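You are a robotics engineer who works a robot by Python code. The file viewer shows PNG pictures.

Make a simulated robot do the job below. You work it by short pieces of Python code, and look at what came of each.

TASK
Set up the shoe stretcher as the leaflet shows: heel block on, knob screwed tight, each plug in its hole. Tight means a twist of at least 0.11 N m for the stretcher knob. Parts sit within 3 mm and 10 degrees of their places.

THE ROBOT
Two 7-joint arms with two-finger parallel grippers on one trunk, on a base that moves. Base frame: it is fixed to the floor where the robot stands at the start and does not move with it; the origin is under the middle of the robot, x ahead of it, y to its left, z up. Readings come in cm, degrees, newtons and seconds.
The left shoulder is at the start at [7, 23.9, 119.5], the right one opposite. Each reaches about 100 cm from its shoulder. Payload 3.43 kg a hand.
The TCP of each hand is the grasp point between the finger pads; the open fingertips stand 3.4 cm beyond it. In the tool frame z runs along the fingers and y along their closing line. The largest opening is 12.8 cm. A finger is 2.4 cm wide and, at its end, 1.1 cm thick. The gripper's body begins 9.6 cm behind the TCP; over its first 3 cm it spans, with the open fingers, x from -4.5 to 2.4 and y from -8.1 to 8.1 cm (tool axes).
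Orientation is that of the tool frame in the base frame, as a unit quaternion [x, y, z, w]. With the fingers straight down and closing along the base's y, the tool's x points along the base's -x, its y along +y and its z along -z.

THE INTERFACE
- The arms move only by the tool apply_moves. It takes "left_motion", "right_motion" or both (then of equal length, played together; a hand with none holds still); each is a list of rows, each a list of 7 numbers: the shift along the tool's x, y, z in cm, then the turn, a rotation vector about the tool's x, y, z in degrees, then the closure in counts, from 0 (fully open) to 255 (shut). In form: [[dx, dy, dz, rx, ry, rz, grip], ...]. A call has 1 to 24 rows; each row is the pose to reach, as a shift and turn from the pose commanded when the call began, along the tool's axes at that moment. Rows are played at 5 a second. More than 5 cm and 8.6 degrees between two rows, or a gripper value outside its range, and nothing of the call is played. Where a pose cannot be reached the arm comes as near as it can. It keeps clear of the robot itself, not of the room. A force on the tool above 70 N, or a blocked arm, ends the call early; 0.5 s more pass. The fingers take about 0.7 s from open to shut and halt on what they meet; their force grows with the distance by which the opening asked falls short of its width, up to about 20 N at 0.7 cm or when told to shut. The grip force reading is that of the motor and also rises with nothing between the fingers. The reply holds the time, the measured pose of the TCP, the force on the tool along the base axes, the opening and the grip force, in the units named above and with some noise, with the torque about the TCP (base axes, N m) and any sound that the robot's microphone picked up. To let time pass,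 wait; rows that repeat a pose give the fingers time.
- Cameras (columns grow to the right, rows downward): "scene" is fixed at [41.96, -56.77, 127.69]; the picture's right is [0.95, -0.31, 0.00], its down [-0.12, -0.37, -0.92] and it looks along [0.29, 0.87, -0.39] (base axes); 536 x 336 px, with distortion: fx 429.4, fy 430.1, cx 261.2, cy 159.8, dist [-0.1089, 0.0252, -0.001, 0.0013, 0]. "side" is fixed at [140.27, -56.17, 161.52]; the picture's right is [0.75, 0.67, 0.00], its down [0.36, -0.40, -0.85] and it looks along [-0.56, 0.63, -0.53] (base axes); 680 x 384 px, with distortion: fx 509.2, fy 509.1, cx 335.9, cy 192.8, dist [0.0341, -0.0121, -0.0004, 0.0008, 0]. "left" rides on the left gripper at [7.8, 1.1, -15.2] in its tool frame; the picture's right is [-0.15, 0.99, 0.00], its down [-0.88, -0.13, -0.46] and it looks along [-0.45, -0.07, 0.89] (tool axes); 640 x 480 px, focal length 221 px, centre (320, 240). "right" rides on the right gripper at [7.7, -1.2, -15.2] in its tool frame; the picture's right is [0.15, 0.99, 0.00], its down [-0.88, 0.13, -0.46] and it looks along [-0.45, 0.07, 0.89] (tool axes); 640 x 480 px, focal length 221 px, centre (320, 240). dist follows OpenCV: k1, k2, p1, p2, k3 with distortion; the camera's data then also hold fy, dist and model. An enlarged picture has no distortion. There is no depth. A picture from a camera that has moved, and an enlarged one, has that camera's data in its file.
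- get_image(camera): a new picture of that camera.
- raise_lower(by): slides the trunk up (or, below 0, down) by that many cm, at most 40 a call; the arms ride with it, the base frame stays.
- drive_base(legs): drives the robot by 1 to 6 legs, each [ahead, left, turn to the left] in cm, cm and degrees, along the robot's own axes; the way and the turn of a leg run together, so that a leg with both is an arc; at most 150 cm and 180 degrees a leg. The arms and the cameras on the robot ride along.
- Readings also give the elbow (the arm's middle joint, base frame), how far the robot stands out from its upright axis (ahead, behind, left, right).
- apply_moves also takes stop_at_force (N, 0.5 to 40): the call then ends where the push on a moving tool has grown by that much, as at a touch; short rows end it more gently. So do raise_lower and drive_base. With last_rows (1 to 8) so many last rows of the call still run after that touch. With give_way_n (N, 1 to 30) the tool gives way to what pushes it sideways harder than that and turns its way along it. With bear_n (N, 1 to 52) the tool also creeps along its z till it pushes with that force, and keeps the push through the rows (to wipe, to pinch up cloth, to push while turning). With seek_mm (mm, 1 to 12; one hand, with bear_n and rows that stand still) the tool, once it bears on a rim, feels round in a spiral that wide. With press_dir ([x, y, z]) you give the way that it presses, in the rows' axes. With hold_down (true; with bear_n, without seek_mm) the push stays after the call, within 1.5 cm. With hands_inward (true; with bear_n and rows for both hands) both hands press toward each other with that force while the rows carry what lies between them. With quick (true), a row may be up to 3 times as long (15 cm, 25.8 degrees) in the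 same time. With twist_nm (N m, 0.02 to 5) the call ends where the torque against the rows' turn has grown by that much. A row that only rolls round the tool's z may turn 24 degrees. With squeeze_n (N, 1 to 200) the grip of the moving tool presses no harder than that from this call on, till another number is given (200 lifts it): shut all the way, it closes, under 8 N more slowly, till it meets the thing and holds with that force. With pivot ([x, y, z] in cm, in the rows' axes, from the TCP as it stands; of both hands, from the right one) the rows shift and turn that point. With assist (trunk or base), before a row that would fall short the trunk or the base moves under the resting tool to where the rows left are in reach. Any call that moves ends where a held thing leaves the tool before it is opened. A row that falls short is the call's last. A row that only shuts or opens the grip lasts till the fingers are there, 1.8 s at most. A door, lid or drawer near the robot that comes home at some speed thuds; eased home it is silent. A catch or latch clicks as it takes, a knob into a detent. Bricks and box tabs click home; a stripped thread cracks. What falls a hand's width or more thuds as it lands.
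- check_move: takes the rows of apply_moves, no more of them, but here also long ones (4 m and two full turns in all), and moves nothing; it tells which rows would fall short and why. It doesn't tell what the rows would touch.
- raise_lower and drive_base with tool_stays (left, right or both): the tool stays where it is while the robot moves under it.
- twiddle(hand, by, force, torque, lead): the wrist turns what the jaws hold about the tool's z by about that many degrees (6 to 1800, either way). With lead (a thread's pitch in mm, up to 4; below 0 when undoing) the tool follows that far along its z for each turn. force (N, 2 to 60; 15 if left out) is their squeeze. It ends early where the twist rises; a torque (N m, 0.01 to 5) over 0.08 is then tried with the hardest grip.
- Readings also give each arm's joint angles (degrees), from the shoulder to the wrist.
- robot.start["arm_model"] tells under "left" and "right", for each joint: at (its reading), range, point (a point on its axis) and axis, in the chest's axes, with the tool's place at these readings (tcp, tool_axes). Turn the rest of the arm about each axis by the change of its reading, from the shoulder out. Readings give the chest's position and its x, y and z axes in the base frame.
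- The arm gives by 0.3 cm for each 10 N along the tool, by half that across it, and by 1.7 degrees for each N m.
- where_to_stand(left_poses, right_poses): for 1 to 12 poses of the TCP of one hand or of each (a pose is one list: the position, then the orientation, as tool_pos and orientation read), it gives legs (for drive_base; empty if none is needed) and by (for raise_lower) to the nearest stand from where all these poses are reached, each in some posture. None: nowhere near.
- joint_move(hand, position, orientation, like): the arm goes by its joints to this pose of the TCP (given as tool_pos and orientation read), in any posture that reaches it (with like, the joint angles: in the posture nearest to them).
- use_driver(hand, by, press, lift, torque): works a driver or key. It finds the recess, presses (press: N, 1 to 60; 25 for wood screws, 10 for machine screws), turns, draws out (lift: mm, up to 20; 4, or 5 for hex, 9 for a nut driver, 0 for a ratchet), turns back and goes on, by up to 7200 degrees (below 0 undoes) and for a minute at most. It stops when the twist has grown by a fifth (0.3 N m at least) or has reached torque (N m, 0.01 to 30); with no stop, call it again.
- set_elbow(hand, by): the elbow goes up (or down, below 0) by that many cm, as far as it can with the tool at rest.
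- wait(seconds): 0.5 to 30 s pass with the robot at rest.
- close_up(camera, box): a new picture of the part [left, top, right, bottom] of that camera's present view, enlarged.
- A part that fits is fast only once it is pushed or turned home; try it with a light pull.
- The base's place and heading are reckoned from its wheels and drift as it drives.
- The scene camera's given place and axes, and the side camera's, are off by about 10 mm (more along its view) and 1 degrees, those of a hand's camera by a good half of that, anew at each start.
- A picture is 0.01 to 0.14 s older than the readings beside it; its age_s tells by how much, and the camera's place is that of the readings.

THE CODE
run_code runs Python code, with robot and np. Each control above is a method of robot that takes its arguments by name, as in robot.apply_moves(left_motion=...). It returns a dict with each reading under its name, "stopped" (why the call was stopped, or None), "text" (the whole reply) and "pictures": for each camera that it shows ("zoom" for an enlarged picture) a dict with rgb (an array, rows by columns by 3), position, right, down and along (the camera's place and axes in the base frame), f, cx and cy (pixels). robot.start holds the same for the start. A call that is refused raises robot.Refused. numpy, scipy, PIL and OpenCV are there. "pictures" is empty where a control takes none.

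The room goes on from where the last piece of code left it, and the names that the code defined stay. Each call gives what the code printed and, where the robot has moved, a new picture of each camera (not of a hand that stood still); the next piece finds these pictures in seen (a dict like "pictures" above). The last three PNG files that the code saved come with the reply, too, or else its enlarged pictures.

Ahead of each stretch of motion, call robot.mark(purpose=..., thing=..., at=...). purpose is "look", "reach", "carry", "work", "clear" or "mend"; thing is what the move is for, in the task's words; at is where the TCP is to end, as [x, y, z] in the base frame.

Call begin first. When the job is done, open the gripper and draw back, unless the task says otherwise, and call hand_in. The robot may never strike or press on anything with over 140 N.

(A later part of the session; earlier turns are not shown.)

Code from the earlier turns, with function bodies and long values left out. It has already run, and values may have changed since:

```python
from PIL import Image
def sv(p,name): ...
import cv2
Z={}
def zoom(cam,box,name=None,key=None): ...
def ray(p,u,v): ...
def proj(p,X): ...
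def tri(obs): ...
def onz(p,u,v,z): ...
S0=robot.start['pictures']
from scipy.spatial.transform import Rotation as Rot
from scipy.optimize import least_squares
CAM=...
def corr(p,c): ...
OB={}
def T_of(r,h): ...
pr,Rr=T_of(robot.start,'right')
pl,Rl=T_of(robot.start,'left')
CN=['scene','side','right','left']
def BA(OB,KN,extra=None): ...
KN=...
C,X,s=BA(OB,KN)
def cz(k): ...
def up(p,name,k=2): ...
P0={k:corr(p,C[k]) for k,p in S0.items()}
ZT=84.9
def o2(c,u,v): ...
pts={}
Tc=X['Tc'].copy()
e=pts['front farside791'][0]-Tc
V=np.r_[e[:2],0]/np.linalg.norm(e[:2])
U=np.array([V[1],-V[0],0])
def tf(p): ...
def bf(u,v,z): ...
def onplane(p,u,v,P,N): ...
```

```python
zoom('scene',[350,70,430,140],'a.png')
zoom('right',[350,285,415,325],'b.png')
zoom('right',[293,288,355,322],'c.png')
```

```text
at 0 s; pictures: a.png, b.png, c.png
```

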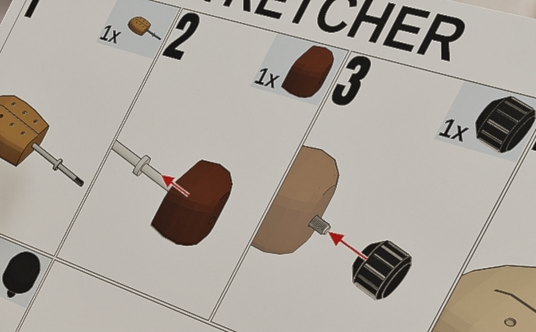

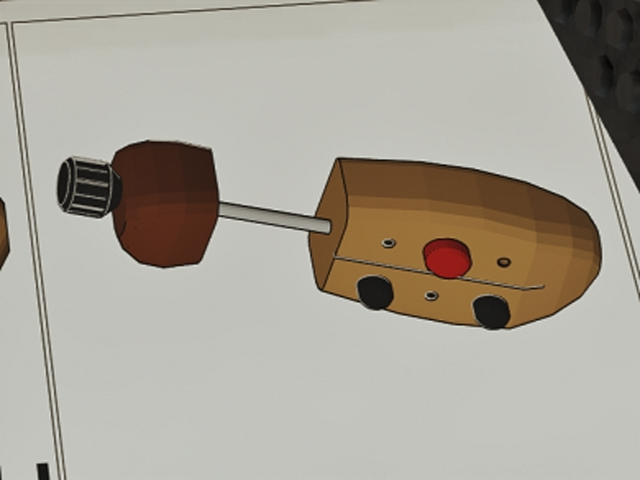

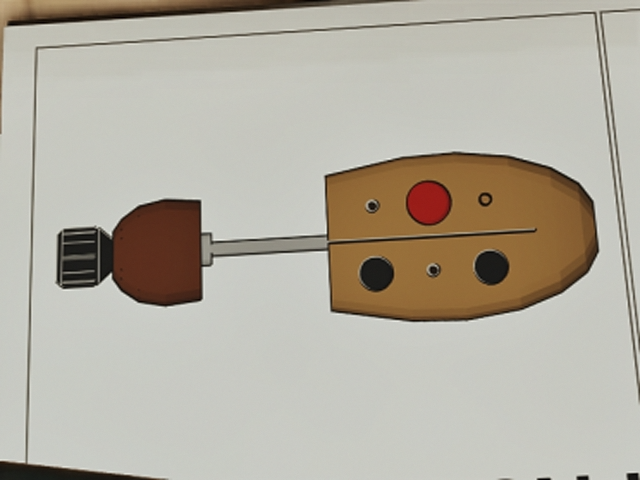

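```python
def t3(*ob): 
    P,e=tri([(cz(k),u,v) for k,u,v in ob]);return tf(P),e
print('front bot near',t3(('r5',375,93),('sc5',140,235)))
print('front top near',t3(('r5',404,200),('sc5',161,98)))
print('front top far',t3(('r5',444,348),('sd6',410,118)))
print('back bot near',t3(('sd6',254,312),('sc5',303,281)))
print('back bot far',t3(('sd6',335,331),('sc5',352,252)))
print('hole',t3(('sd6',294,266.5),('sc5',333,203)))
print('top near 2',t3(('r5',326,229),('sc5',212,105),('sd6',247,117)))
print('top near 3',t3(('r5',266,259),('sc5',262,115),('sd6',240,146)))
for u,v in [(375,93),(300,106),(245,131),(212,163),(200,194)]: print(tf(onz(cz('r5'),u,v,ZT+.2)))
# stretcher outline
for u,v in [(281,99),(340,77),(420,62),(490,62),(550,80),(580,125)]: print('body',tf(onz(cz('r1'),u,v,ZT+.8)))
for u,v in [(302,250),(360,251),(500,232),(560,183)]: print('body',tf(onz(cz('r1'),u,v,ZT+4.0)))
AM=robot.start['arm_model']
def fk(h,q):
    m=AM[h];R=np.eye(3);t=np.zeros(3);P=[]
    for i in range(7):
        p=np.array(m['point'][i]);a=np.array(m['axis'][i]);a=a/np.linalg.norm(a)
        P.append(R@p+t)
        Ri=Rot.from_rotvec(a*np.radians(q[i]-m['at'][i])).as_matrix()
        t=R@(p-Ri@p)+t;R=R@Ri
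    return R@np.array(m['tcp'])+t,R@np.array(m['tool_axes']).T,np.array(P)
def ik(h,p,R,q0,w=0.002,qref=None):
    lo,hi=np.array(AM[h]['range']).T
    qref=np.array(q0 if qref is None else qref,float)
    def f(q):
        a,B,_=fk(h,q);return np.r_[a-p,np.degrees(Rot.from_matrix(B@R.T).as_rotvec())*.5,w*(q-qref)]
    s=least_squares(f,np.clip(q0,lo+.01,hi-.01),bounds=(lo,hi));return s.x,np.linalg.norm(s.fun[:6])
def ori(z,x):
    z=np.array(z,float);z/=np.linalg.norm(z);x=np.array(x,float);x=x-z*(x@z);x/=np.linalg.norm(x);return np.array([x,np.cross(z,x),z]).T
Zv=np.array([0,0,1.])
def azv(a): return np.array([np.cos(np.radians(a)),np.sin(np.radians(a)),0])
D=X['root']-X['tip'];D2=(X['A3']+X['B3']-X['A1']-X['B1']);print(np.degrees(np.arctan2(D[1],D[0])),np.degrees(np.arctan2(D2[1],D2[0])))
def chest(u,v,hd,dz=0):
    R=Rot.from_euler('z',hd+11.58,degrees=True).as_matrix();return bf(u,v,119.4+dz)+R@[.5,.3,0],R
def test(h,p,R,st,q0):
    c,Rc=chest(*st);q,e=ik(h,Rc.T@(p-c),Rc.T@R,q0);P=fk(h,q)[2]
    print(h,q.round(0),round(e,2),'elbow',tf(Rc@P[3]+c).round(0),'wrist',tf(Rc@P[5]+c).round(0));return q
d=azv(107.1);st=(-38,12,0)
qL=test('left',bf(10,26,88.6),ori(-d*.64-Zv*.77,-d),st,AM['left']['at'])
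qR=test('right',bf(22,17.5,88.8),ori(-Zv,azv(112)),st,AM['right']['at'])
qR=test('right',bf(12,5,88.8),ori(-Zv,d),st,qR)
for x in (Zv,U,-U,-Zv): test('right',bf(12.8,-3.5,87.4),ori(d,x),st,qR)
```

```text
front bot near (array([18.934, 19.581, 85.049]), [0.03, 0.03])
front top near (array([19.356, 19.594, 89.691]), [0.01, 0.01])
front top far (array([23.641, 20.673, 89.675]), [0.01, 0.01])
back bot near (array([21.431, 14.926, 85.231]), [0.03, 0.03])
back bot far (array([23.935, 15.607, 85.079]), [0.01, 0.01])
hole (array([22.713, 15.353, 87.299]), [0.01, 0.01])
top near 2 (array([19.691, 17.653, 90.289]), [0.03, 0.02, 0.02])
top near 3 (array([20.38 , 16.23 , 90.438]), [0.04, 0.05, 0.02])
[18.935 19.565 85.1  ]
[19.205 17.668 85.1  ]
[19.854 16.265 85.1  ]
[20.75  15.408 85.1  ]
[21.659 15.082 85.1  ]
body [ 6.592 21.261 85.7  ]
body [ 5.587 24.301 85.7  ]
body [ 5.031 28.397 85.7  ]
body [ 5.237 32.022 85.7  ]
body [ 6.369 35.282 85.7  ]
body [ 8.921 37.279 85.7  ]
body [13.97  22.062 88.9  ]
body [14.201 25.155 88.9  ]
body [13.501 32.451 88.9  ]
body [10.894 35.147 88.9  ]
107.08540963279748 107.11584036350013
left [ 45.  53. -54. 125. -97.  65. -25.] 0.0 elbow [-10.  69. 101.] wrist [  9.  41. 107.]
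right [  74.    7.  -78.   85. -107.   98.  -25.] 0.0 elbow [ 10. -14. 108.] wrist [ 22.  17. 112.]
right [  70.   26.  -76.  116. -105.  102.   -9.] 0.0 elbow [  7. -28. 106.] wrist [ 12.   5. 112.]
right [ 14.  26.  -8.  92. -63.  87. -77.] 0.0 elbow [-18. -30.  83.] wrist [ 15. -27.  87.]
right [ 21.  42. -33.  92. -44.  70.  -0.] 0.0 elbow [-16. -39.  90.] wrist [ 15. -27.  87.]
right [  73.   52. -119.   92. -164.  -59.  -49.] 0.0 elbow [ -4. -44. 110.] wrist [ 15. -27.  87.]
right [ 41.  53. -69.  92. -18.  59.  69.] 0.0 elbow [-12. -44.  99.] wrist [ 15. -27.  87.]
at 0 s; pictures: none, as the robot has not moved
```

```python
LAST=robot.start
def rd(r,show=True):
    global LAST
    LAST={**LAST,**r}
    if show:
        print('t',r.get('time'),'stopped:',r.get('stopped'))
        for h in('left','right'):
            if h+'_tool_pos' in r:
                print(' ',h,np.array(r[h+'_tool_pos']),'tf',tf(r[h+'_tool_pos']).round(2),'F',r.get(h+'_ft_force'),'T',r.get(h+'_torque'),'w',r.get(h+'_width'),'g',r.get(h+'_gripper_force'),'q',r.get(h+'_joint angles'),'el',tf(r[h+'_elbow']).round(0) if h+'_elbow' in r else None)
    return r
def leg_to(x,y,hd):
    x0,y0,h0=LAST['robot x, y, heading'];th=np.radians(hd-h0)
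    v=Rot.from_euler('z',-(np.radians(h0)+th/2)).as_matrix()[:2,:2]@[x-x0,y-y0]/np.sinc(th/2/np.pi)
    return [float(v[0]),float(v[1]),float(hd-h0)]
A=bf(-38,12,0)
robot.mark(purpose='reach',thing='heel block',at=[float(a) for a in bf(21.96,18.34,88.9)])
r=rd(robot.drive_base(legs=[leg_to(A[0],A[1],11.6)]));print(r['text'])
```

```text
t 2.5 stopped: None
  left [ 63.31  31.92 110.75] tf [ 13.79  46.47 110.75] F [-0.7, 0.7, 0.5] T [0.0, -0.01, -0.01] w 12.78 g 0.0 q [87.0, 56.7, -60.5, 113.6, -80.2, 115.2, -121.4] el [ -5.  71. 120.]
  right [ 76.28  -5.1  120.03] tf [ 19.07   7.6  120.03] F [0.6, 1.2, 0.5] T [0.0, -0.05, 0.02] w 12.8 g 0.0 q [101.3, 17.5, -67.4, 91.6, -77.5, 115.3, -101.0] el [ 10. -22. 129.]
time: 2.5
left_tool_pos: [63.31, 31.92, 110.75]
left_orientation: [-0.104, 0.995, -0.001, -0.001]
left_ft_force: [-0.7, 0.7, 0.5]
left_torque: [0.0, -0.01, -0.01]
left_width: 12.78
left_gripper_force: 0.0
left_joint angles: [87.0, 56.7, -60.5, 113.6, -80.2, 115.2, -121.4]
left_elbow: [39.8, 51.66, 119.89]
right_tool_pos: [76.28, -5.1, 120.03]
right_orientation: [-0.103, 0.995, -0.001, -0.001]
right_ft_force: [0.6, 1.2, 0.5]
right_torque: [0.0, -0.05, 0.02]
right_width: 12.8
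right_gripper_force: 0.0
right_joint angles: [101.3, 17.5, -67.4, 91.6, -77.5, 115.3, -101.0]
right_elbow: [73.27, -35.54, 129.02]
trunk travel left (down, up): [-67.5, 26.5]
robot x, y, heading: [19.61, -12.06, 11.9]
stands out: [61.8, 29.9, 66.7, 41.7]
chest position: [19.89, -11.9, 119.49]
chest axes: [[0.9787, 0.2052, -0.0038], [-0.2052, 0.9787, -0.0014], [0.0034, 0.0022, 1.0]]
at 2 s; pictures: scene, right, left, side
```

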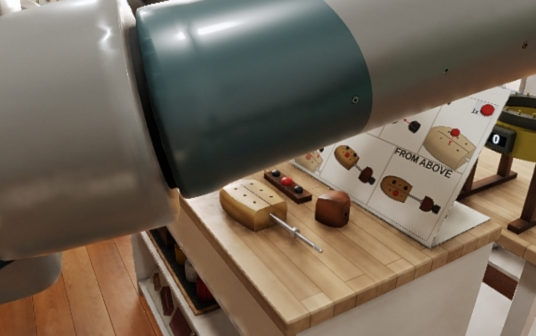

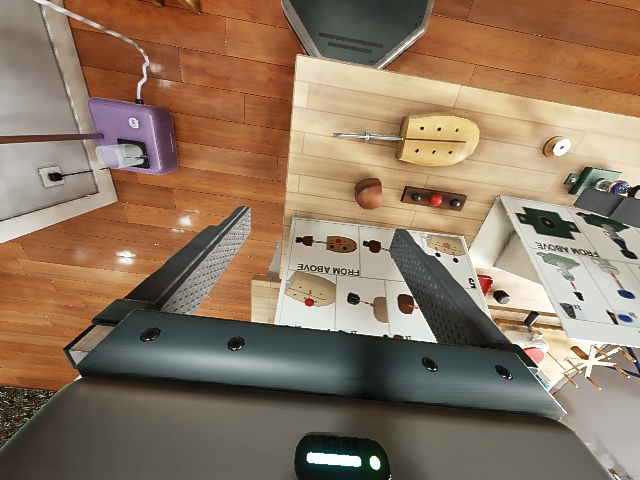

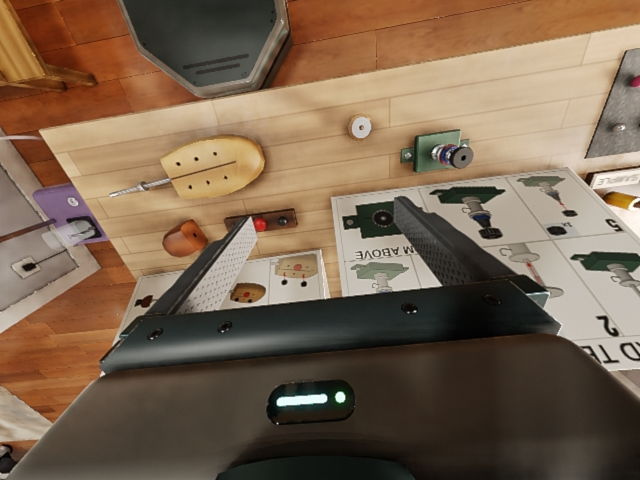

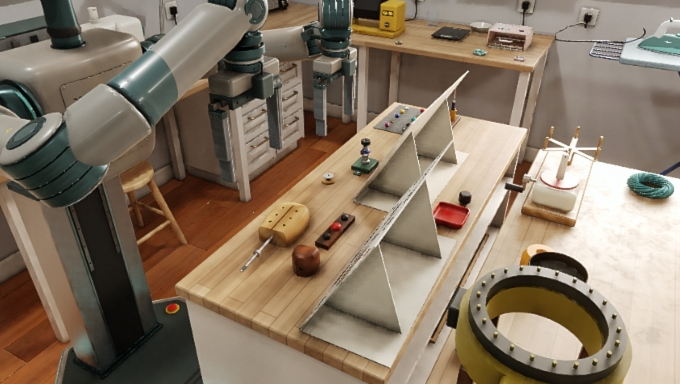

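```python
def zp(cam,box,key,name=None):
    CAM[key]=cam;zoom(cam,[int(b) for b in box],name,key);return cz(key)
def zat(cam,P,hw,key,name=None):
    p=corr(robot.get_image(camera=cam)['pictures'][cam],C[cam]);u,v=proj(p,P);H,W=p['rgb'].shape[:2];hh=hw*H/W
    u=np.clip(u,hw,W-hw);v=np.clip(v,hh,H-hh)
    return zp(cam,[u-hw,v-hh,u+hw,v+hh],key,name)
def blob(p,uv,rad,thr=.5):
    g=np.asarray(p['rgb']).astype(float)[...,0];u,v=int(round(uv[0])),int(round(uv[1]))
    a,b=max(u-rad,0),max(v-rad,0);w=cv2.GaussianBlur(g[b:v+rad+1,a:u+rad+1],(0,0),.7)
    if w.size<9:return None
    m=(w<w.min()+thr*(np.median(w)-w.min())).astype(np.uint8);n,l,s,c=cv2.connectedComponentsWithStats(m)
    best=None
    for i in range(1,n):
        x,y,ww,hh,ar=s[i]
        if x==0 or y==0 or x+ww==m.shape[1] or y+hh==m.shape[0] or ar<8 or ar<.5*ww*hh: continue
        if best is None or ar>best[1]: best=(c[i]+[a,b],ar)
    return None if best is None else best[0]
HN=['A1','A2','A3','B1','B2','B3']
mid=np.mean([X[n] for n in HN],0)
for cam,k,nm in(('right','r6','a.png'),('left','l6','b.png')):
    p=zat(cam,mid-3*d,90,k,nm)
    for n in HN:
        uv=blob(p,proj(p,X[n]),22)
        if uv is not None: print(cam,n,uv,onz(p,*uv,X[n][2])-X[n])
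```

```text
right A1 [330.992 203.359] [0.031 0.32  0.   ]
right A2 [392.098 206.47 ] [0.009 0.276 0.   ]
right A3 [454.4   210.182] [0.006 0.294 0.   ]
right B1 [312.188 282.923] [0.036 0.299 0.   ]
right B2 [371.573 286.127] [0.014 0.28  0.   ]
right B3 [430.95 289.12] [-0.003  0.293  0.   ]
left A1 [307.569 205.847] [0.187 0.471 0.   ]
left A2 [371.386 187.981] [0.178 0.402 0.   ]
left A3 [437.916 169.061] [0.154 0.386 0.   ]
left B1 [349.328 287.718] [0.144 0.425 0.   ]
left B2 [411.991 271.629] [0.138 0.397 0.   ]
left B3 [474.892 254.683] [0.129 0.354 0.   ]
at 2 s; pictures: a.png, b.png
```

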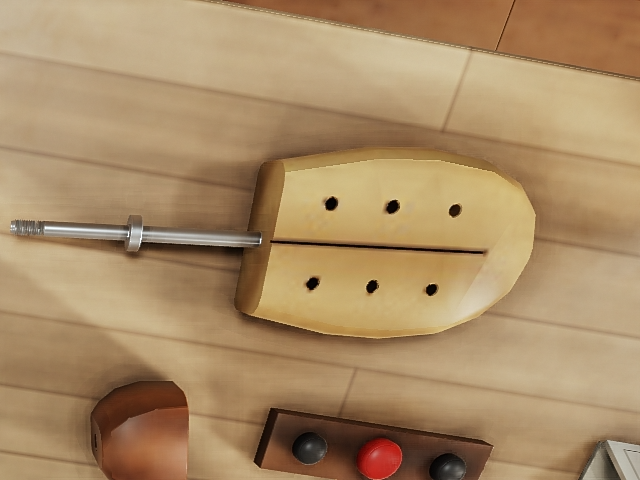

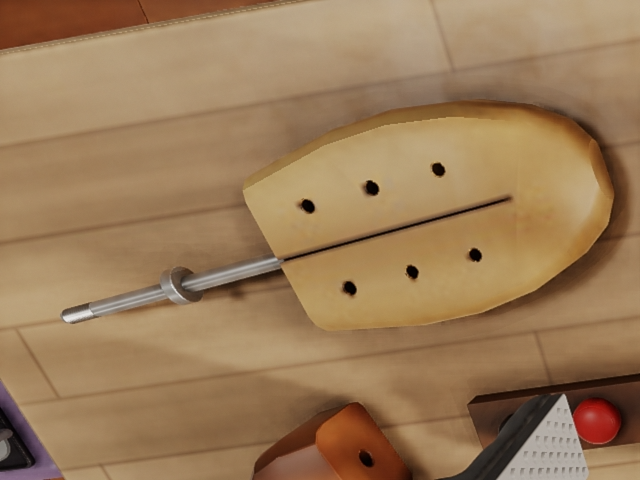

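```python
from scipy.spatial.transform import Slerp
GR={'left':0,'right':0}
def pose(h): return T_of(LAST,h)
def gw(w): return float(np.clip(255*(1-w/12.8),0,255))
def rel(h,p,R,g):
    p0,R0=pose(h);return [float(a) for a in np.r_[R0.T@(p-p0),np.degrees(Rot.from_matrix(R0.T@R).as_rotvec()),g]]
def curve(h,wps,g,n=None,vmax=4.5,wmax=8.0,blend=0.12):
    p0,R0=pose(h);Ps=[p0]+[np.array(w[0],float) for w in wps];Rs=[R0]+[w[1] for w in wps]
    L=[max(np.linalg.norm(Ps[i+1]-Ps[i])/vmax,np.degrees(Rot.from_matrix(Rs[i].T@Rs[i+1]).magnitude())/wmax,1e-3) for i in range(len(wps))]
    S=np.r_[0,np.cumsum(L)];tot=S[-1];S=S/tot
    if n is None: return int(min(24,max(3,np.ceil(tot*1.2+1))))
    sl=Slerp(S,Rot.from_matrix(Rs));a=min(.45,2./n) if n>tot*1.1+1 else min(.45,1./n)
    t=np.arange(1,n+1)/n;s=np.where(t<a,t*t/(2*a),np.where(t>1-a,1-a-(1-t)**2/(2*a),t-a/2))/(1-a);s=np.clip(s,0,1)
    rows=[]
    for ti,si in zip(t,s):
        b=min(blend,si,1-si);ss=np.linspace(si-b,si+b,9).clip(0,1)
        p=np.array([np.interp(ss,S,np.array(Ps)[:,k]).mean() for k in range(3)])
        rows.append(rel(h,p,sl(ss).mean().as_matrix(),GR[h]+(g-GR[h])*min(1,ti*1.3)))
    return rows
def go(left=None,right=None,gl=None,gr=None,n=None,check=False,tail=None,blend=.12,vmax=4.5,show=True,**kw):
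    J={h:(w,GR[h] if g is None else g) for h,w,g in(('left',left,gl),('right',right,gr)) if w is not None}
    if n is None: n=max(curve(h,w,g,vmax=vmax) for h,(w,g) in J.items())
    M={h+'_motion':curve(h,w,g,n,blend=blend,vmax=vmax) for h,(w,g) in J.items()}
    if tail:
        for h in J:
            last=M[h+'_motion'][-1];M[h+'_motion']+=[last[:6]+[t] for t in tail.get(h,[last[6]]*len(list(tail.values())[0]))]
    if check: print(robot.check_move(**M)['text']);return M
    r=rd(robot.apply_moves(**M,**kw),show)
    for h in J: GR[h]=M[h+'_motion'][-1][6]
    return r
def fl(p): return [float(a) for a in p]
OFF=np.array([.06,.32,0])
d=azv(107.1);nn=azv(17.1)
RL=ori(-d*np.sin(np.radians(35))-Zv*np.cos(np.radians(35)),-d)
PL=X['root']+OFF+d*7.8;PL[2]=88.7
RB=ori(-Zv,azv(115.9));PB=bf(21.96,18.34,88.9)+OFF
print(tf(PL))
M=go(left=[(PL-RL[:,2]*9,RL)],right=[(PB+Zv*9,RB)],gr=gw(8.4),check=True)
```

```text
[ 9.848 29.76  88.7  ]
every row is in reach
at 2 s; pictures: scene, side
```

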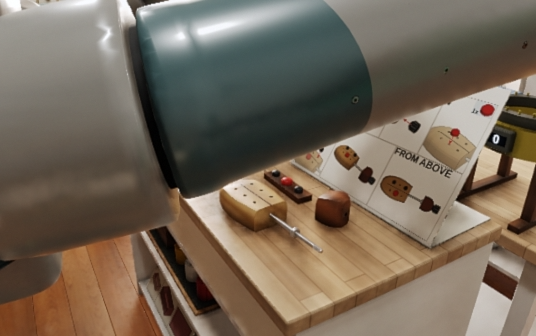

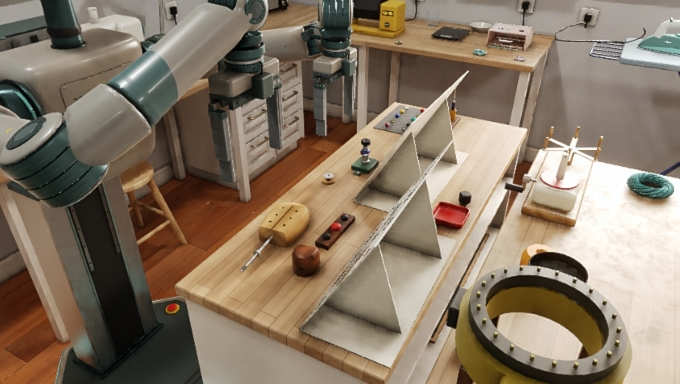

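```python
robot.mark(purpose='reach',thing='heel block',at=fl(PB))
r=go(left=[(PL-RL[:,2]*9,RL)],right=[(PB+Zv*9,RB)],gr=gw(8.4))
print(r['text'])
```

```text
t 7.3 stopped: None
  left [61.46 19.58 96.16] tf [ 9.5  34.75 96.16] F [0.0, -0.3, 0.8] T [-0.01, -0.01, 0.01] w 12.78 g 0.1 q [73.6, 68.5, -76.8, 127.1, -78.9, 61.0, -31.2] el [-13.  75. 115.]
  right [77.05  5.97 97.87] tf [22.04 18.29 97.87] F [0.0, 0.5, -0.9] T [-0.02, 0.0, 0.01] w 8.4 g 0.1 q [96.5, 7.6, -95.7, 86.7, -83.5, 85.5, -25.7] el [ 12. -14. 124.]
time: 7.3
left_tool_pos: [61.46, 19.58, 96.16]
left_orientation: [0.767, -0.566, 0.243, 0.179]
left_ft_force: [0.0, -0.3, 0.8]
left_torque: [-0.01, -0.01, 0.01]
left_width: 12.78
left_gripper_force: 0.1
left_joint angles: [73.6, 68.5, -76.8, 127.1, -78.9, 61.0, -31.2]
left_elbow: [31.02, 54.07, 114.81]
right_tool_pos: [77.05, 5.97, 97.87]
right_orientation: [0.53, 0.848, -0.001, 0.0]
right_ft_force: [0.0, 0.5, -0.9]
right_torque: [-0.02, 0.0, 0.01]
right_width: 8.4
right_gripper_force: 0.1
right_joint angles: [96.5, 7.6, -95.7, 86.7, -83.5, 85.5, -25.7]
right_elbow: [73.52, -27.87, 124.16]
left joints allow a turn about the tool's z of: [140.0, -200.0]
right joints allow a turn about the tool's z of: [200.0, -140.0]
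trunk travel left (down, up): [-67.5, 26.5]
robot x, y, heading: [19.61, -12.06, 11.9]
stands out: [66.9, 29.9, 70.4, 32.8]
chest position: [19.9, -11.87, 119.51]
chest axes: [[0.9787, 0.2051, -0.004], [-0.2052, 0.9787, -0.0017], [0.0035, 0.0024, 1.0]]
at 7 s; pictures: scene, right, left, side
```

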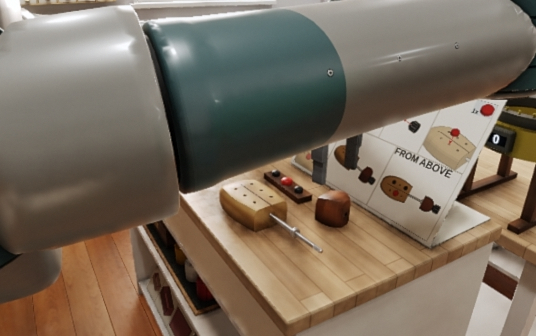

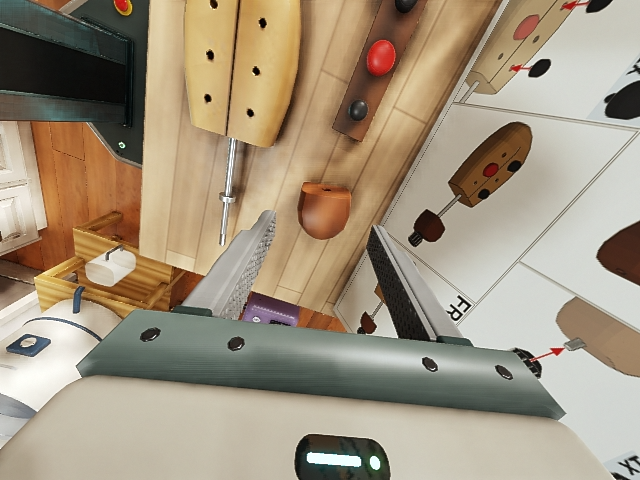

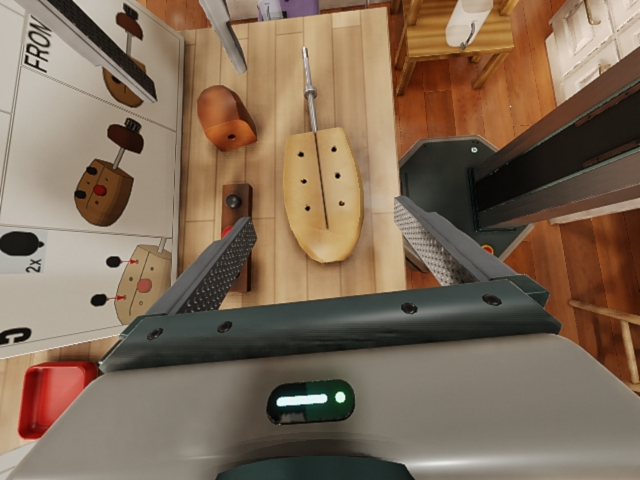

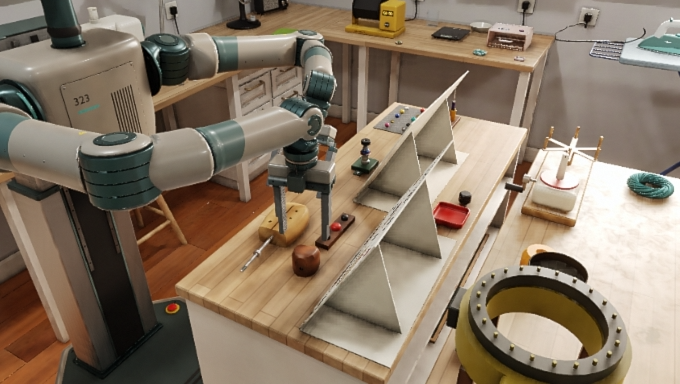

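```python
HO={}
def holes(p,key,base,rad=24):
    HO[key]={}
    for n in HN:
        q=proj(p,base[n])
        if not(10<q[0]<p['rgb'].shape[1]-10 and 10<q[1]<p['rgb'].shape[0]-10):continue
        uv=blob(p,q,rad)
        if uv is not None: HO[key][n]=uv;print(key,n,uv.round(1),(onz(p,*uv,base[n][2])-base[n]).round(2))
XB={n:X[n]+OFF for n in X}
for k in('r6','l6'): holes(cz(k),k,XB)
holes(zp('right',[160,0,320,120],'r7'),'r7',XB,30)
holes(zp('left',[250,125,390,230],'l7'),'l7',XB,30)
zp('right',[275,170,375,245],'r8','a.png');zp('left',[175,80,275,155],'l8','b.png');zp('right',[160,135,310,250],'r9','c.png')
zp('left',[250,40,380,140],'l9')
for n in HN: print(n,tri([(cz(k),*HO[k][n]) for k in HO if n in HO[k]]),XB[n])
```

```text
r6 A1 [331.  203.4] [-0.03  0.    0.  ]
r6 A2 [392.1 206.5] [-0.05 -0.04  0.  ]
r6 A3 [454.4 210.2] [-0.05 -0.03  0.  ]
r6 B1 [312.2 282.9] [-0.03 -0.02  0.  ]
r6 B2 [371.6 286.1] [-0.05 -0.04  0.  ]
r6 B3 [431.  289.1] [-0.06 -0.03  0.  ]
l6 A1 [307.6 205.8] [0.13 0.15 0.  ]
l6 A2 [371.4 187.9] [0.12 0.08 0.  ]
l6 A3 [438.  169.1] [ 0.09  0.07 -0.  ]
l6 B1 [349.3 287.7] [0.08 0.1  0.  ]
l6 B2 [412.  271.6] [0.08 0.08 0.  ]
l6 B3 [474.9 254.7] [0.07 0.03 0.  ]
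l7 A1 [383.2 112.3] [-0.09 -0.06  0.  ]
l7 A2 [400.  232.5] [-0.08 -0.12  0.  ]
l7 A3 [418.3 359.5] [-0.09 -0.14  0.  ]
l7 B1 [232.9 136.3] [-0.13 -0.1   0.  ]
l7 B2 [247.  257.4] [-0.14 -0.14  0.  ]
l7 B3 [262.3 381.6] [-0.13 -0.18  0.  ]
A1 (array([62.458,  9.187, 89.559]), [0.04, 0.17, 0.13]) [62.455  9.163 89.583]
A2 (array([61.516, 12.189, 89.59 ]), [0.05, 0.16, 0.12]) [61.522 12.218 89.596]
A3 (array([60.555, 15.254, 89.632]), [0.03, 0.15, 0.12]) [60.571 15.287 89.614]
B1 (array([66.065, 10.289, 89.535]), [0.01, 0.15, 0.14]) [66.085 10.303 89.562]
B2 (array([65.118, 13.343, 89.555]), [0.02, 0.16, 0.14]) [65.15  13.38  89.574]
B3 (array([64.153, 16.368, 89.617]), [0.02, 0.15, 0.15]) [64.199 16.427 89.581]
at 7 s; pictures: a.png, b.png, c.png
```

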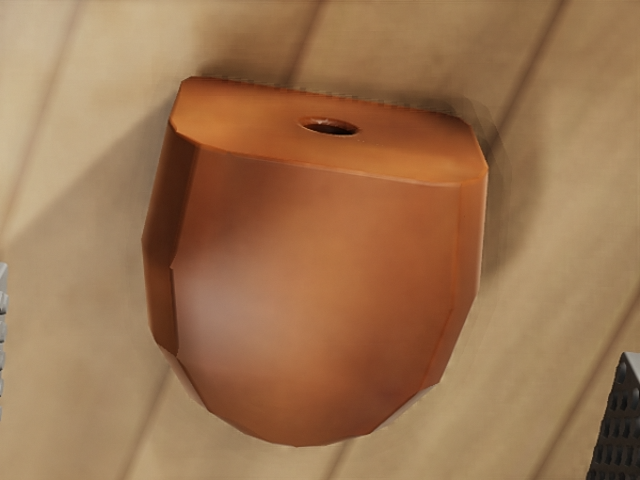

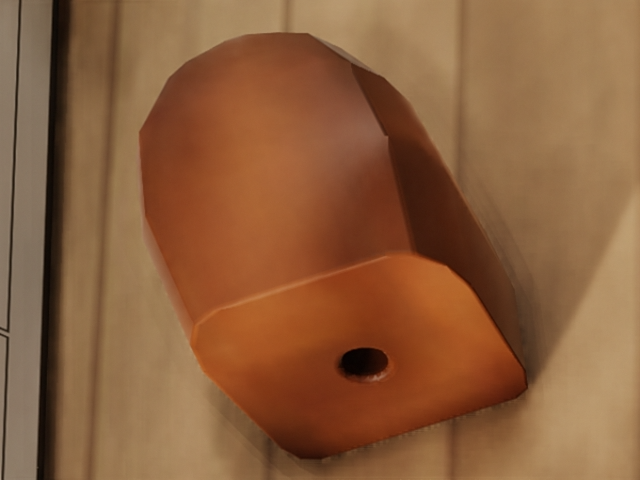

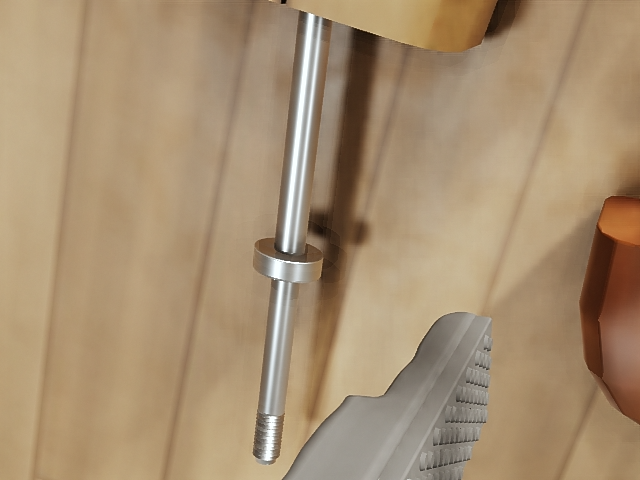

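```python
holes(cz('r7'),'r7',XB,48)
sv(Z['r7'],'a.png');sv(Z['l9'],'b.png')
STAND={k:0 for k in Z}
for k in('r6','l6','r7','l7','r8','l8','r9','l9'):STAND[k]=1
def drift(p,s):
    R=Rot.from_euler('z',s[2],degrees=True).as_matrix();c=np.array([65,10,0.]);q=dict(p)
    q['position']=R@(p['position']-c)+c+[s[0],s[1],0]
    for a in('right','down','along'):q[a]=R@p[a]
    return q
def undrift(P,s):
    R=Rot.from_euler('z',s[2],degrees=True).as_matrix();c=np.array([65,10,0.]);return R.T@(P-c-[s[0],s[1],0])+c
def BA2(OB,KN,ns,C0,sig=None):
    names=list(OB); X0=[tri([(cz(c),u,v) for c,u,v in OB[n]])[0] for n in names]
    used={c for n in names for c,_,_ in OB[n]}|{k[0] for k in KN};m=24+3*ns
    def cams(x):
        C={n:x[6*i:6*i+6] for i,n in enumerate(CN)};S=[np.zeros(3)]+list(x[24:m].reshape(-1,3))
        Pn={k:corr(Z[k],C[CAM[k]]) for k in used}
        return C,S,Pn,{k:drift(Pn[k],S[STAND.get(k,0)]) if CAM[k] in('left','right') else Pn[k] for k in used}
    def res(x):
        C,S,Pn,P=cams(x);X=x[m:].reshape(-1,3);r=[]
        for n,Xi in zip(names,X):
            for c,u,v in OB[n]: r+=list((proj(P[c],Xi)-[u,v])/max(1.2,Z[c]['f']/700))
        for c,u,v,Xk,s in KN: r+=list((proj(Pn[c],Xk)-[u,v])/s)
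        for n in CN: r+=list(C[n]/(np.array([.6,.6,1.0,.6,.6,.6])*(1 if n in('scene','side') else .55)))
        r+=list(x[24:m]/2)
        return np.array(r)
    s=least_squares(res,np.r_[np.concatenate([C0[n] for n in CN]),np.zeros(3*ns),np.ravel(X0)],loss='soft_l1')
    C,S,Pn,P=cams(s.x);X=dict(zip(names,s.x[m:].reshape(-1,3)))
    E={n:[(c,round(float(np.linalg.norm(proj(P[c],X[n])-[u,v])),1)) for c,u,v in OB[n]] for n in names}
    return C,S,X,E
for k in HO:
    for n,uv in HO[k].items(): OB[n].append((k,*uv))
OB['fhole']=[('r8',329,126),('l8',363,364),('l6',366,458)]
OB['collar']+=[('r9',288,260),('r6',134,234),('l6',181,286)]
OB['top2']=[('r5',326,229),('sc5',212,105),('sd6',247,117),('r8',171,267),('l8',387,136)]
OB['top3']=[('r5',266,259),('sc5',262,115),('sd6',240,146),('r8',177,357),('l8',353,64)]
C,SD,X,E=BA2(OB,KN,1,C)
print(C,SD)
for n in HN+['fhole','bhole','collar','top2','top3','tip','root']: print(n,undrift(X[n],SD[1]),E[n])
```

```text
r7 A1 [191.6 393. ] [ 0.33 -0.26  0.  ]
r7 B1 [361.5 450.8] [ 0.3  -0.29  0.  ]
r7 B2 [384.7 284.2] [ 0.28 -0.33  0.  ]
{'scene': array([-0.155, -0.169, -0.52 , -0.465,  0.099, -0.643]), 'side': array([ 0.077,  0.069, -0.307, -0.243,  0.497,  0.831]), 'right': array([-0.109, -0.658,  0.044,  0.116, -0.613, -0.018]), 'left': array([-0.089,  0.414, -0.109, -0.147, -0.44 , -0.083])} [array([0., 0., 0.]), array([-0.042, -0.308, -0.078])]
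A1 [62.464  8.923 89.46 ] [('sc1', 0.2), ('sd1', 1.1), ('r1', 0.5), ('r6', 0.5), ('l6', 0.6), ('r7', 0.2), ('l7', 0.5)]
A2 [61.522 11.961 89.472] [('sc1', 0.5), ('sd1', 0.9), ('r1', 0.4), ('r6', 0.7), ('l6', 0.4), ('l7', 0.4)]
A3 [60.556 15.044 89.472] [('sc1', 0.6), ('sd1', 0.8), ('r1', 0.7), ('r6', 0.2), ('l6', 0.2), ('l7', 0.4)]
B1 [66.105 10.034 89.437] [('sc1', 0.1), ('sd1', 1.1), ('r1', 0.6), ('r6', 0.4), ('l6', 0.3), ('r7', 0.2), ('l7', 0.2)]
B2 [65.153 13.117 89.441] [('sc1', 0.5), ('sd1', 0.9), ('r1', 0.3), ('r6', 0.4), ('l6', 0.3), ('r7', 0.0), ('l7', 0.2)]
B3 [64.185 16.163 89.456] [('sc1', 0.4), ('sd1', 0.4), ('r1', 0.4), ('r6', 0.1), ('l6', 0.3), ('l7', 0.4)]
fhole [76.271  7.718 87.323] [('r8', 0.1), ('l8', 0.8), ('l6', 1.1)]
bhole [78.417  3.122 87.276] [('sc1', 0.1), ('sd1', 0.1)]
collar [67.133  0.407 87.347] [('sc1', 1.2), ('sd1', 1.2), ('r1', 0.4), ('r9', 0.4), ('r6', 0.6), ('l6', 0.2)]
top2 [74.974  4.861 90.257] [('r5', 2.4), ('sc5', 1.1), ('sd6', 0.8), ('r8', 0.7), ('l8', 0.6)]
top3 [75.904  3.588 90.391] [('r5', 2.7), ('sc5', 1.4), ('sd6', 0.4), ('r8', 1.0), ('l8', 1.4)]
tip [69.074 -5.977 87.322] [('sc1', 0.6), ('sd1', 1.6), ('r1', 0.1)]
root [65.108  6.989 87.268] [('sc1', 1.0), ('sd1', 1.7), ('r1', 0.3)]
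at 7 s; pictures: a.png, b.png
```

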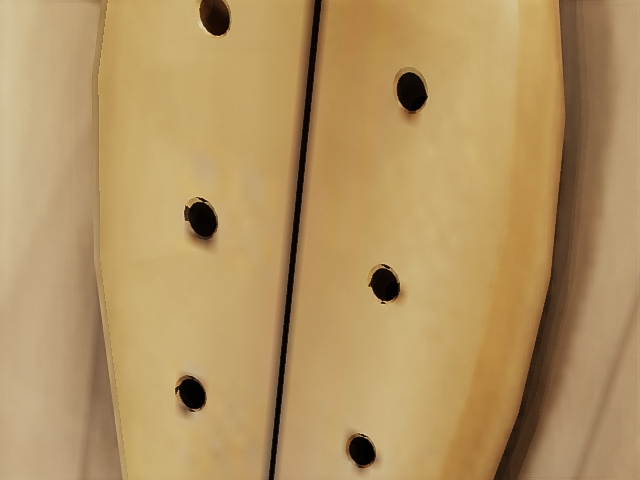

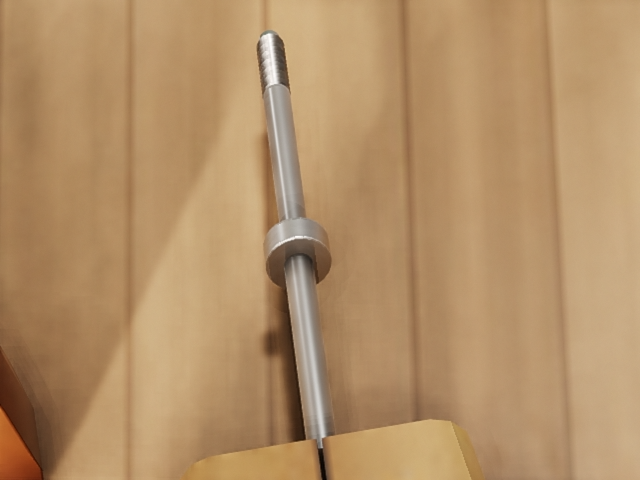

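```python
def az(v): return float(np.degrees(np.arctan2(v[1],v[0])))
p=cz('r8')
for nm,a,b,z in[('top edge',(200,146),(458,184),89.65),('side corners',(169,120),(488,168),89.0),('ridge',(142,240),(479,290),89.3),('top3',(157,345),(440,382),89.5),('bottom',(190,76),(459,117),85.0)]:
    a=onz(p,*a,z);b=onz(p,*b,z);print(nm,(a+b)/2,np.linalg.norm(a-b).round(2),az(b-a)+90)
zp('right',[245,195,305,265],'r10','a.png');zp('right',[345,205,405,275],'r11','b.png')
pr1,Rr1=pose('right')
for k,sy in(('r10',-1),('r11',1)):
    for sx in(1.2,-1.2): print(k,sx,proj(cz(k),pr1+Rr1@[sx,sy*4.2,3.4]))
```

```text
top edge [76.29   7.654 89.65 ] 4.34 115.82454585734436
side corners [76.194  7.805 89.   ] 5.49 115.69231620553225
ridge [77.111  5.94  89.3  ] 5.96 115.51685136077401
top3 [77.94   4.345 89.5  ] 5.12 116.33591481797835
bottom [76.248  7.687 85.   ] 5.32 115.69128549638138
r10 1.2 [340.302 112.397]
r10 -1.2 [330.172 280.178]
r11 1.2 [299.115 132.834]
r11 -1.2 [255.814 292.175]
at 7 s; pictures: a.png, b.png
```

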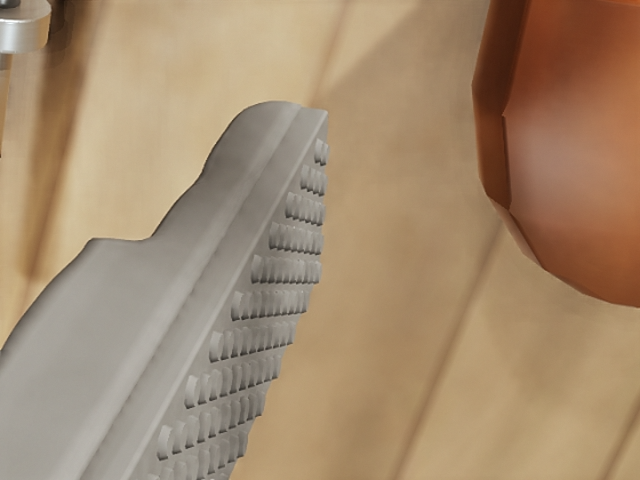

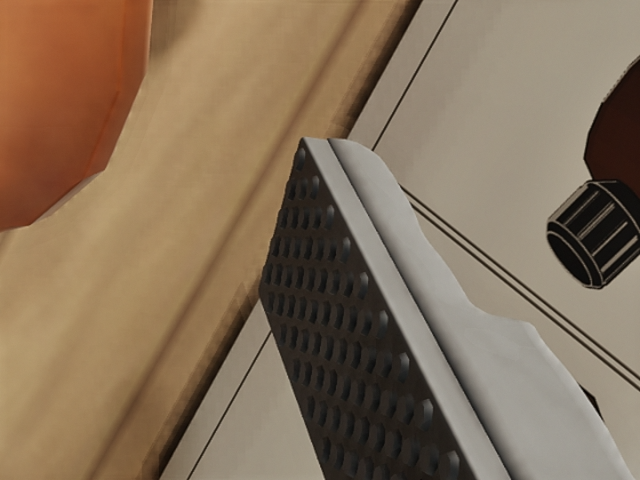

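```python
X1={n:undrift(X[n],SD[1]) for n in X}
d=X1['A3']+X1['B3']-X1['A1']-X1['B1'];d[2]=0;d/=np.linalg.norm(d);print(az(d))
RL=ori(-d*np.sin(np.radians(35))-Zv*np.cos(np.radians(35)),-d)
PL=(X1['A2']+X1['B2'])/2+2*d;PL[2]=88.9
RB=ori(-Zv,azv(115.7));PB=np.array([77.1,5.94,88.9])
robot.mark(purpose='reach',thing='heel block',at=fl(PB))
r=go(left=[(PL,RL)],right=[(PB,RB)],gl=gw(11.6),gr=gw(7.6),n=6,tail={'left':[255],'right':[255]})
print(r['text'][-400:])
```

```text
107.35071462404645
t 10.1 stopped: None
  left [62.63 14.6  88.88] tf [ 9.65 29.64 88.88] F [-0.8, 0.8, -0.4] T [0.01, -0.04, -0.02] w 9.36 g 20.5 q [66.8, 60.8, -80.6, 126.6, -92.2, 55.3, -24.2] el [ -9.  72. 110.]
  right [77.35  6.07 89.09] tf [22.36 18.33 89.09] F [-0.6, -0.7, 0.2] T [0.01, 0.01, 0.03] w 5.94 g 20.1 q [89.5, 7.0, -99.7, 85.2, -89.7, 80.2, -25.4] el [ 12. -14. 119.]
.7, -27.5, 118.6]
left joints allow a turn about the tool's z of: [140.0, -190.0]
right joints allow a turn about the tool's z of: [200.0, -140.0]
trunk travel left (down, up): [-67.5, 26.5]
robot x, y, heading: [19.61, -12.06, 11.9]
stands out: [67.2, 29.9, 67.2, 32.7]
chest position: [19.91, -11.89, 119.51]
chest axes: [[0.9787, 0.2052, -0.004], [-0.2052, 0.9787, -0.0015], [0.0036, 0.0023, 1.0]]
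at 10 s; pictures: scene, right, left, side
```

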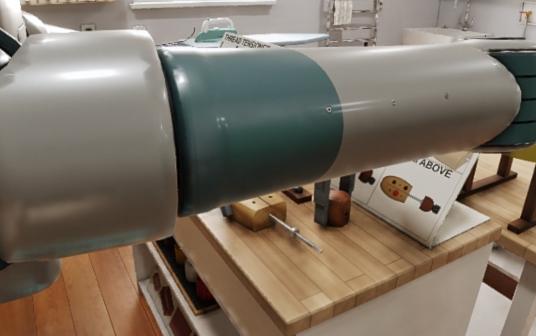

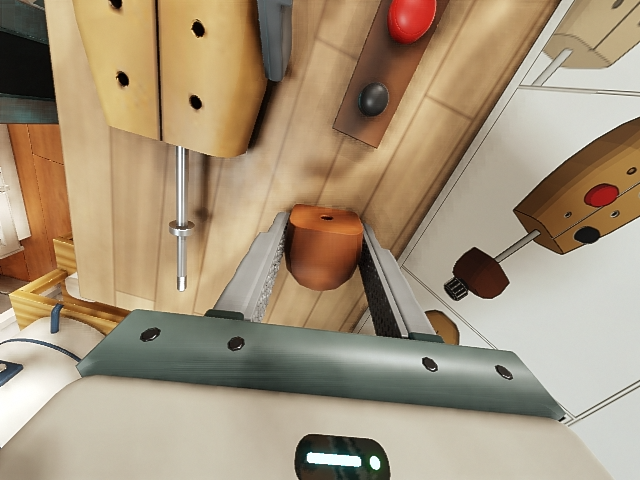

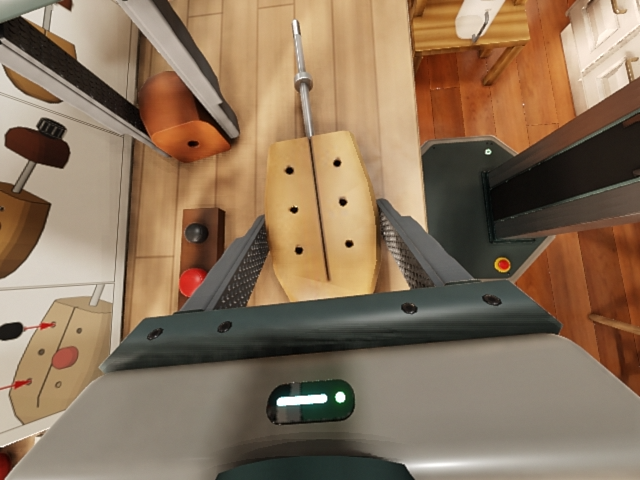

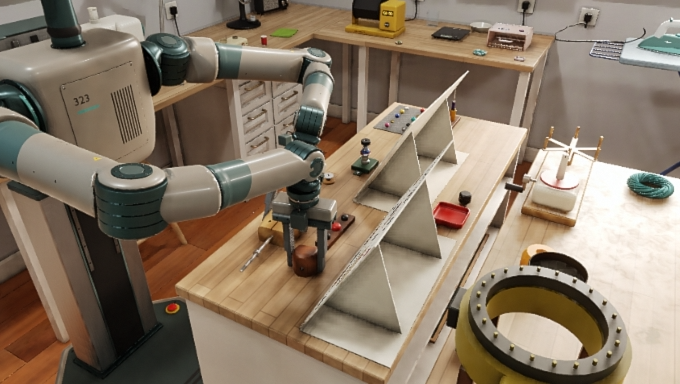

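```python
def oerr(h,R): return np.degrees(Rot.from_matrix(pose(h)[1]@R.T).as_rotvec()).round(2)
print(oerr('left',RL),oerr('right',RB),pose('left')[0]-PL,pose('right')[0]-PB)
print(Rot.from_matrix(Rr1@RB.T).as_rotvec(degrees=True))
zp('right',[262,195,392,295],'r12','a.png');zp('right',[100,140,290,300],'r13','b.png');zp('left',[130,10,340,170],'l10','c.png')
for k in('r12','r13','l10'):STAND[k]=1
holes(zp('left',[250,140,390,270],'l11'),'l11',X1,36);STAND['l11']=1
```

```text
[ 0.06 -0.06 -0.27] [-0.13  0.22 -0.12] [-0.111  0.152 -0.02 ] [0.25 0.13 0.19]
[-0.097  0.061  0.289]
l11 A1 [382.9  85.8] [-0.04  0.07  0.  ]
l11 A2 [404.2 229.4] [-0.06  0.05  0.  ]
l11 A3 [427.1 383.2] [-0.06  0.03  0.  ]
l11 B1 [207.3 113.2] [-0.06  0.06  0.  ]
l11 B2 [223.6 258.1] [-0.07  0.06  0.  ]
l11 B3 [241.8 408.5] [-0.08  0.05  0.  ]
at 10 s; pictures: a.png, b.png, c.png
```

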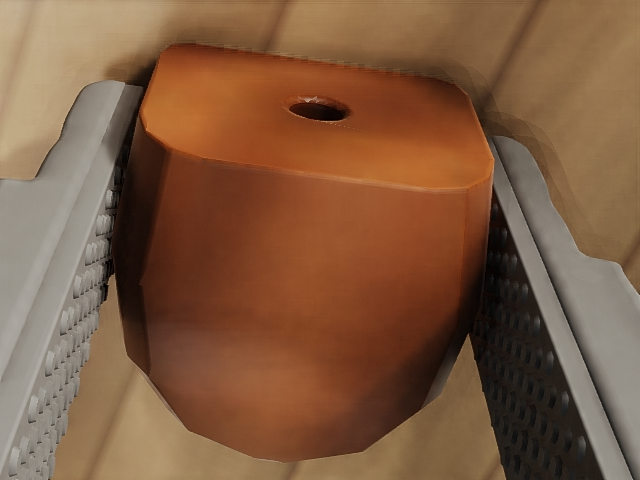

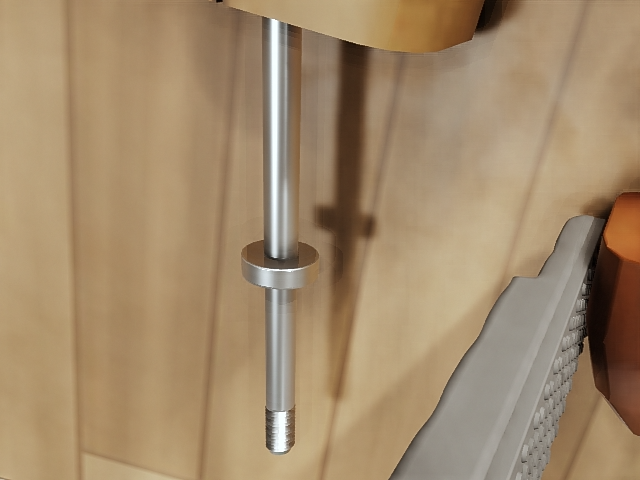

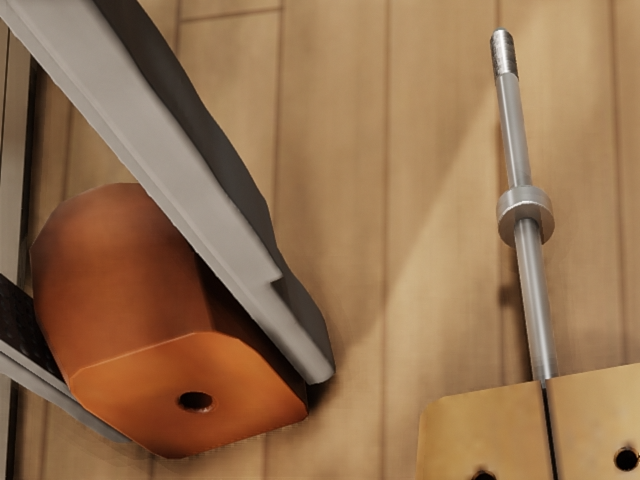

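```python
print('fhole',tri([(cz('r12'),317,109),(cz('l10'),195,401)]),onz(cz('r12'),317,109,87.3))
p=cz('r12')
for nm,a,b,z in[('top edge',(175,153),(466,190),89.65),('side corners',(140,115),(493,163),89.0),('bottom',(166,44),(466,90),85.0)]:
    a=onz(p,*a,z);b=onz(p,*b,z);print(nm,(a+b)/2,np.linalg.norm(a-b).round(2),az(b-a)+90)
print('collar',tri([(cz('r13'),280,264),(cz('l10'),526,215)]))
print('tip',tri([(cz('r13'),280,447),(cz('l10'),502,35)]))
print('thread start',tri([(cz('r13'),280,404),(cz('l10'),506,80)]))
for k,uv in(('r13',[(282,25),(280,264),(280,447)]),('l10',[(545,375),(526,215),(502,35)])):
    Q=[onz(cz(k),*q,87.3) for q in uv];print(k,Q,az(Q[0]-Q[2]))
print(X1['tip'],X1['collar'])
```

```text
fhole (array([76.511,  7.816, 87.279]), [0.01, 0.01]) [76.508  7.834 87.3  ]
top edge [76.577  7.795 89.65 ] 4.33 116.15983234867875
side corners [76.405  7.971 89.   ] 5.41 115.71540312153346
bottom [76.574  7.802 85.   ] 5.66 114.91185805421985
collar (array([67.11 ,  0.345, 87.253]), [0.02, 0.02])
tip (array([69.141, -6.058, 87.219]), [0.03, 0.03])
thread start (array([68.633, -4.259, 87.343]), [0.03, 0.03])
r13 [array([65.229,  6.46 , 87.3  ]), array([67.132,  0.401, 87.3  ]), array([69.166, -5.92 , 87.3  ])] 107.64274381894737
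l10 [array([65.511,  5.6  , 87.3  ]), array([67.095,  0.366, 87.3  ]), array([69.112, -6.004, 87.3  ])] 107.24361112853205
[69.074 -5.977 87.322] [67.133  0.407 87.347]
at 10 s; pictures: none, as the robot has not moved
```

```python
pr2,Rr2=pose('right')
hole_t=Rr2.T@(np.array([76.51,7.82,87.28])-pr2)
Rblk_t=Rr2.T@ori(-Zv,azv(115.7))
d=azv(107.4);nn=azv(17.4);COL=np.array([67.12,.37,87.28])
RI=ori(-Zv,d)@Rblk_t.T
def blk(al,lat=0,dz=0): return COL+al*d+lat*nn+dz*Zv-RI@hole_t
robot.mark(purpose='carry',thing='heel block',at=fl(blk(-.3)))
r=go(right=[(pr2+Zv*1.2-d*1.0,Rr2),(blk(-8.6,7,1.4),RI),(blk(-8.4,1.5,.8),RI),(blk(-7.7,0,.08),RI)],n=11,blend=.1)
print(pose('right')[0]-blk(-7.7,0,.08),oerr('right',RI))
zp('right',[270,170,385,256],'r14','a.png');zat('left',COL-6.5*d,45,'l12','b.png');zat('side',COL-7*d,50,'sd7','c.png')
```

```text
t 12.7 stopped: None
  left [62.64 14.6  88.88] tf [ 9.66 29.64 88.88] F [-1.4, 0.6, -0.2] T [0.17, -0.01, 0.05] w 9.36 g 19.7 q [66.6, 60.8, -80.7, 126.4, -92.3, 55.1, -24.3] el [ -9.  72. 111.]
  right [69.95 -9.01 89.02] tf [12.08  5.04 89.02] F [0.4, -0.4, 0.3] T [-0.02, 0.0, 0.01] w 5.94 g 19.7 q [91.1, 26.6, -102.8, 117.1, -95.0, 78.6, -4.6] el [  9. -28. 120.]
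[-0.051 -0.179 -0.15 ] [ 0.12 -0.4  -0.03]
at 13 s; pictures: scene, right, side, a.png, b.png, c.png
```

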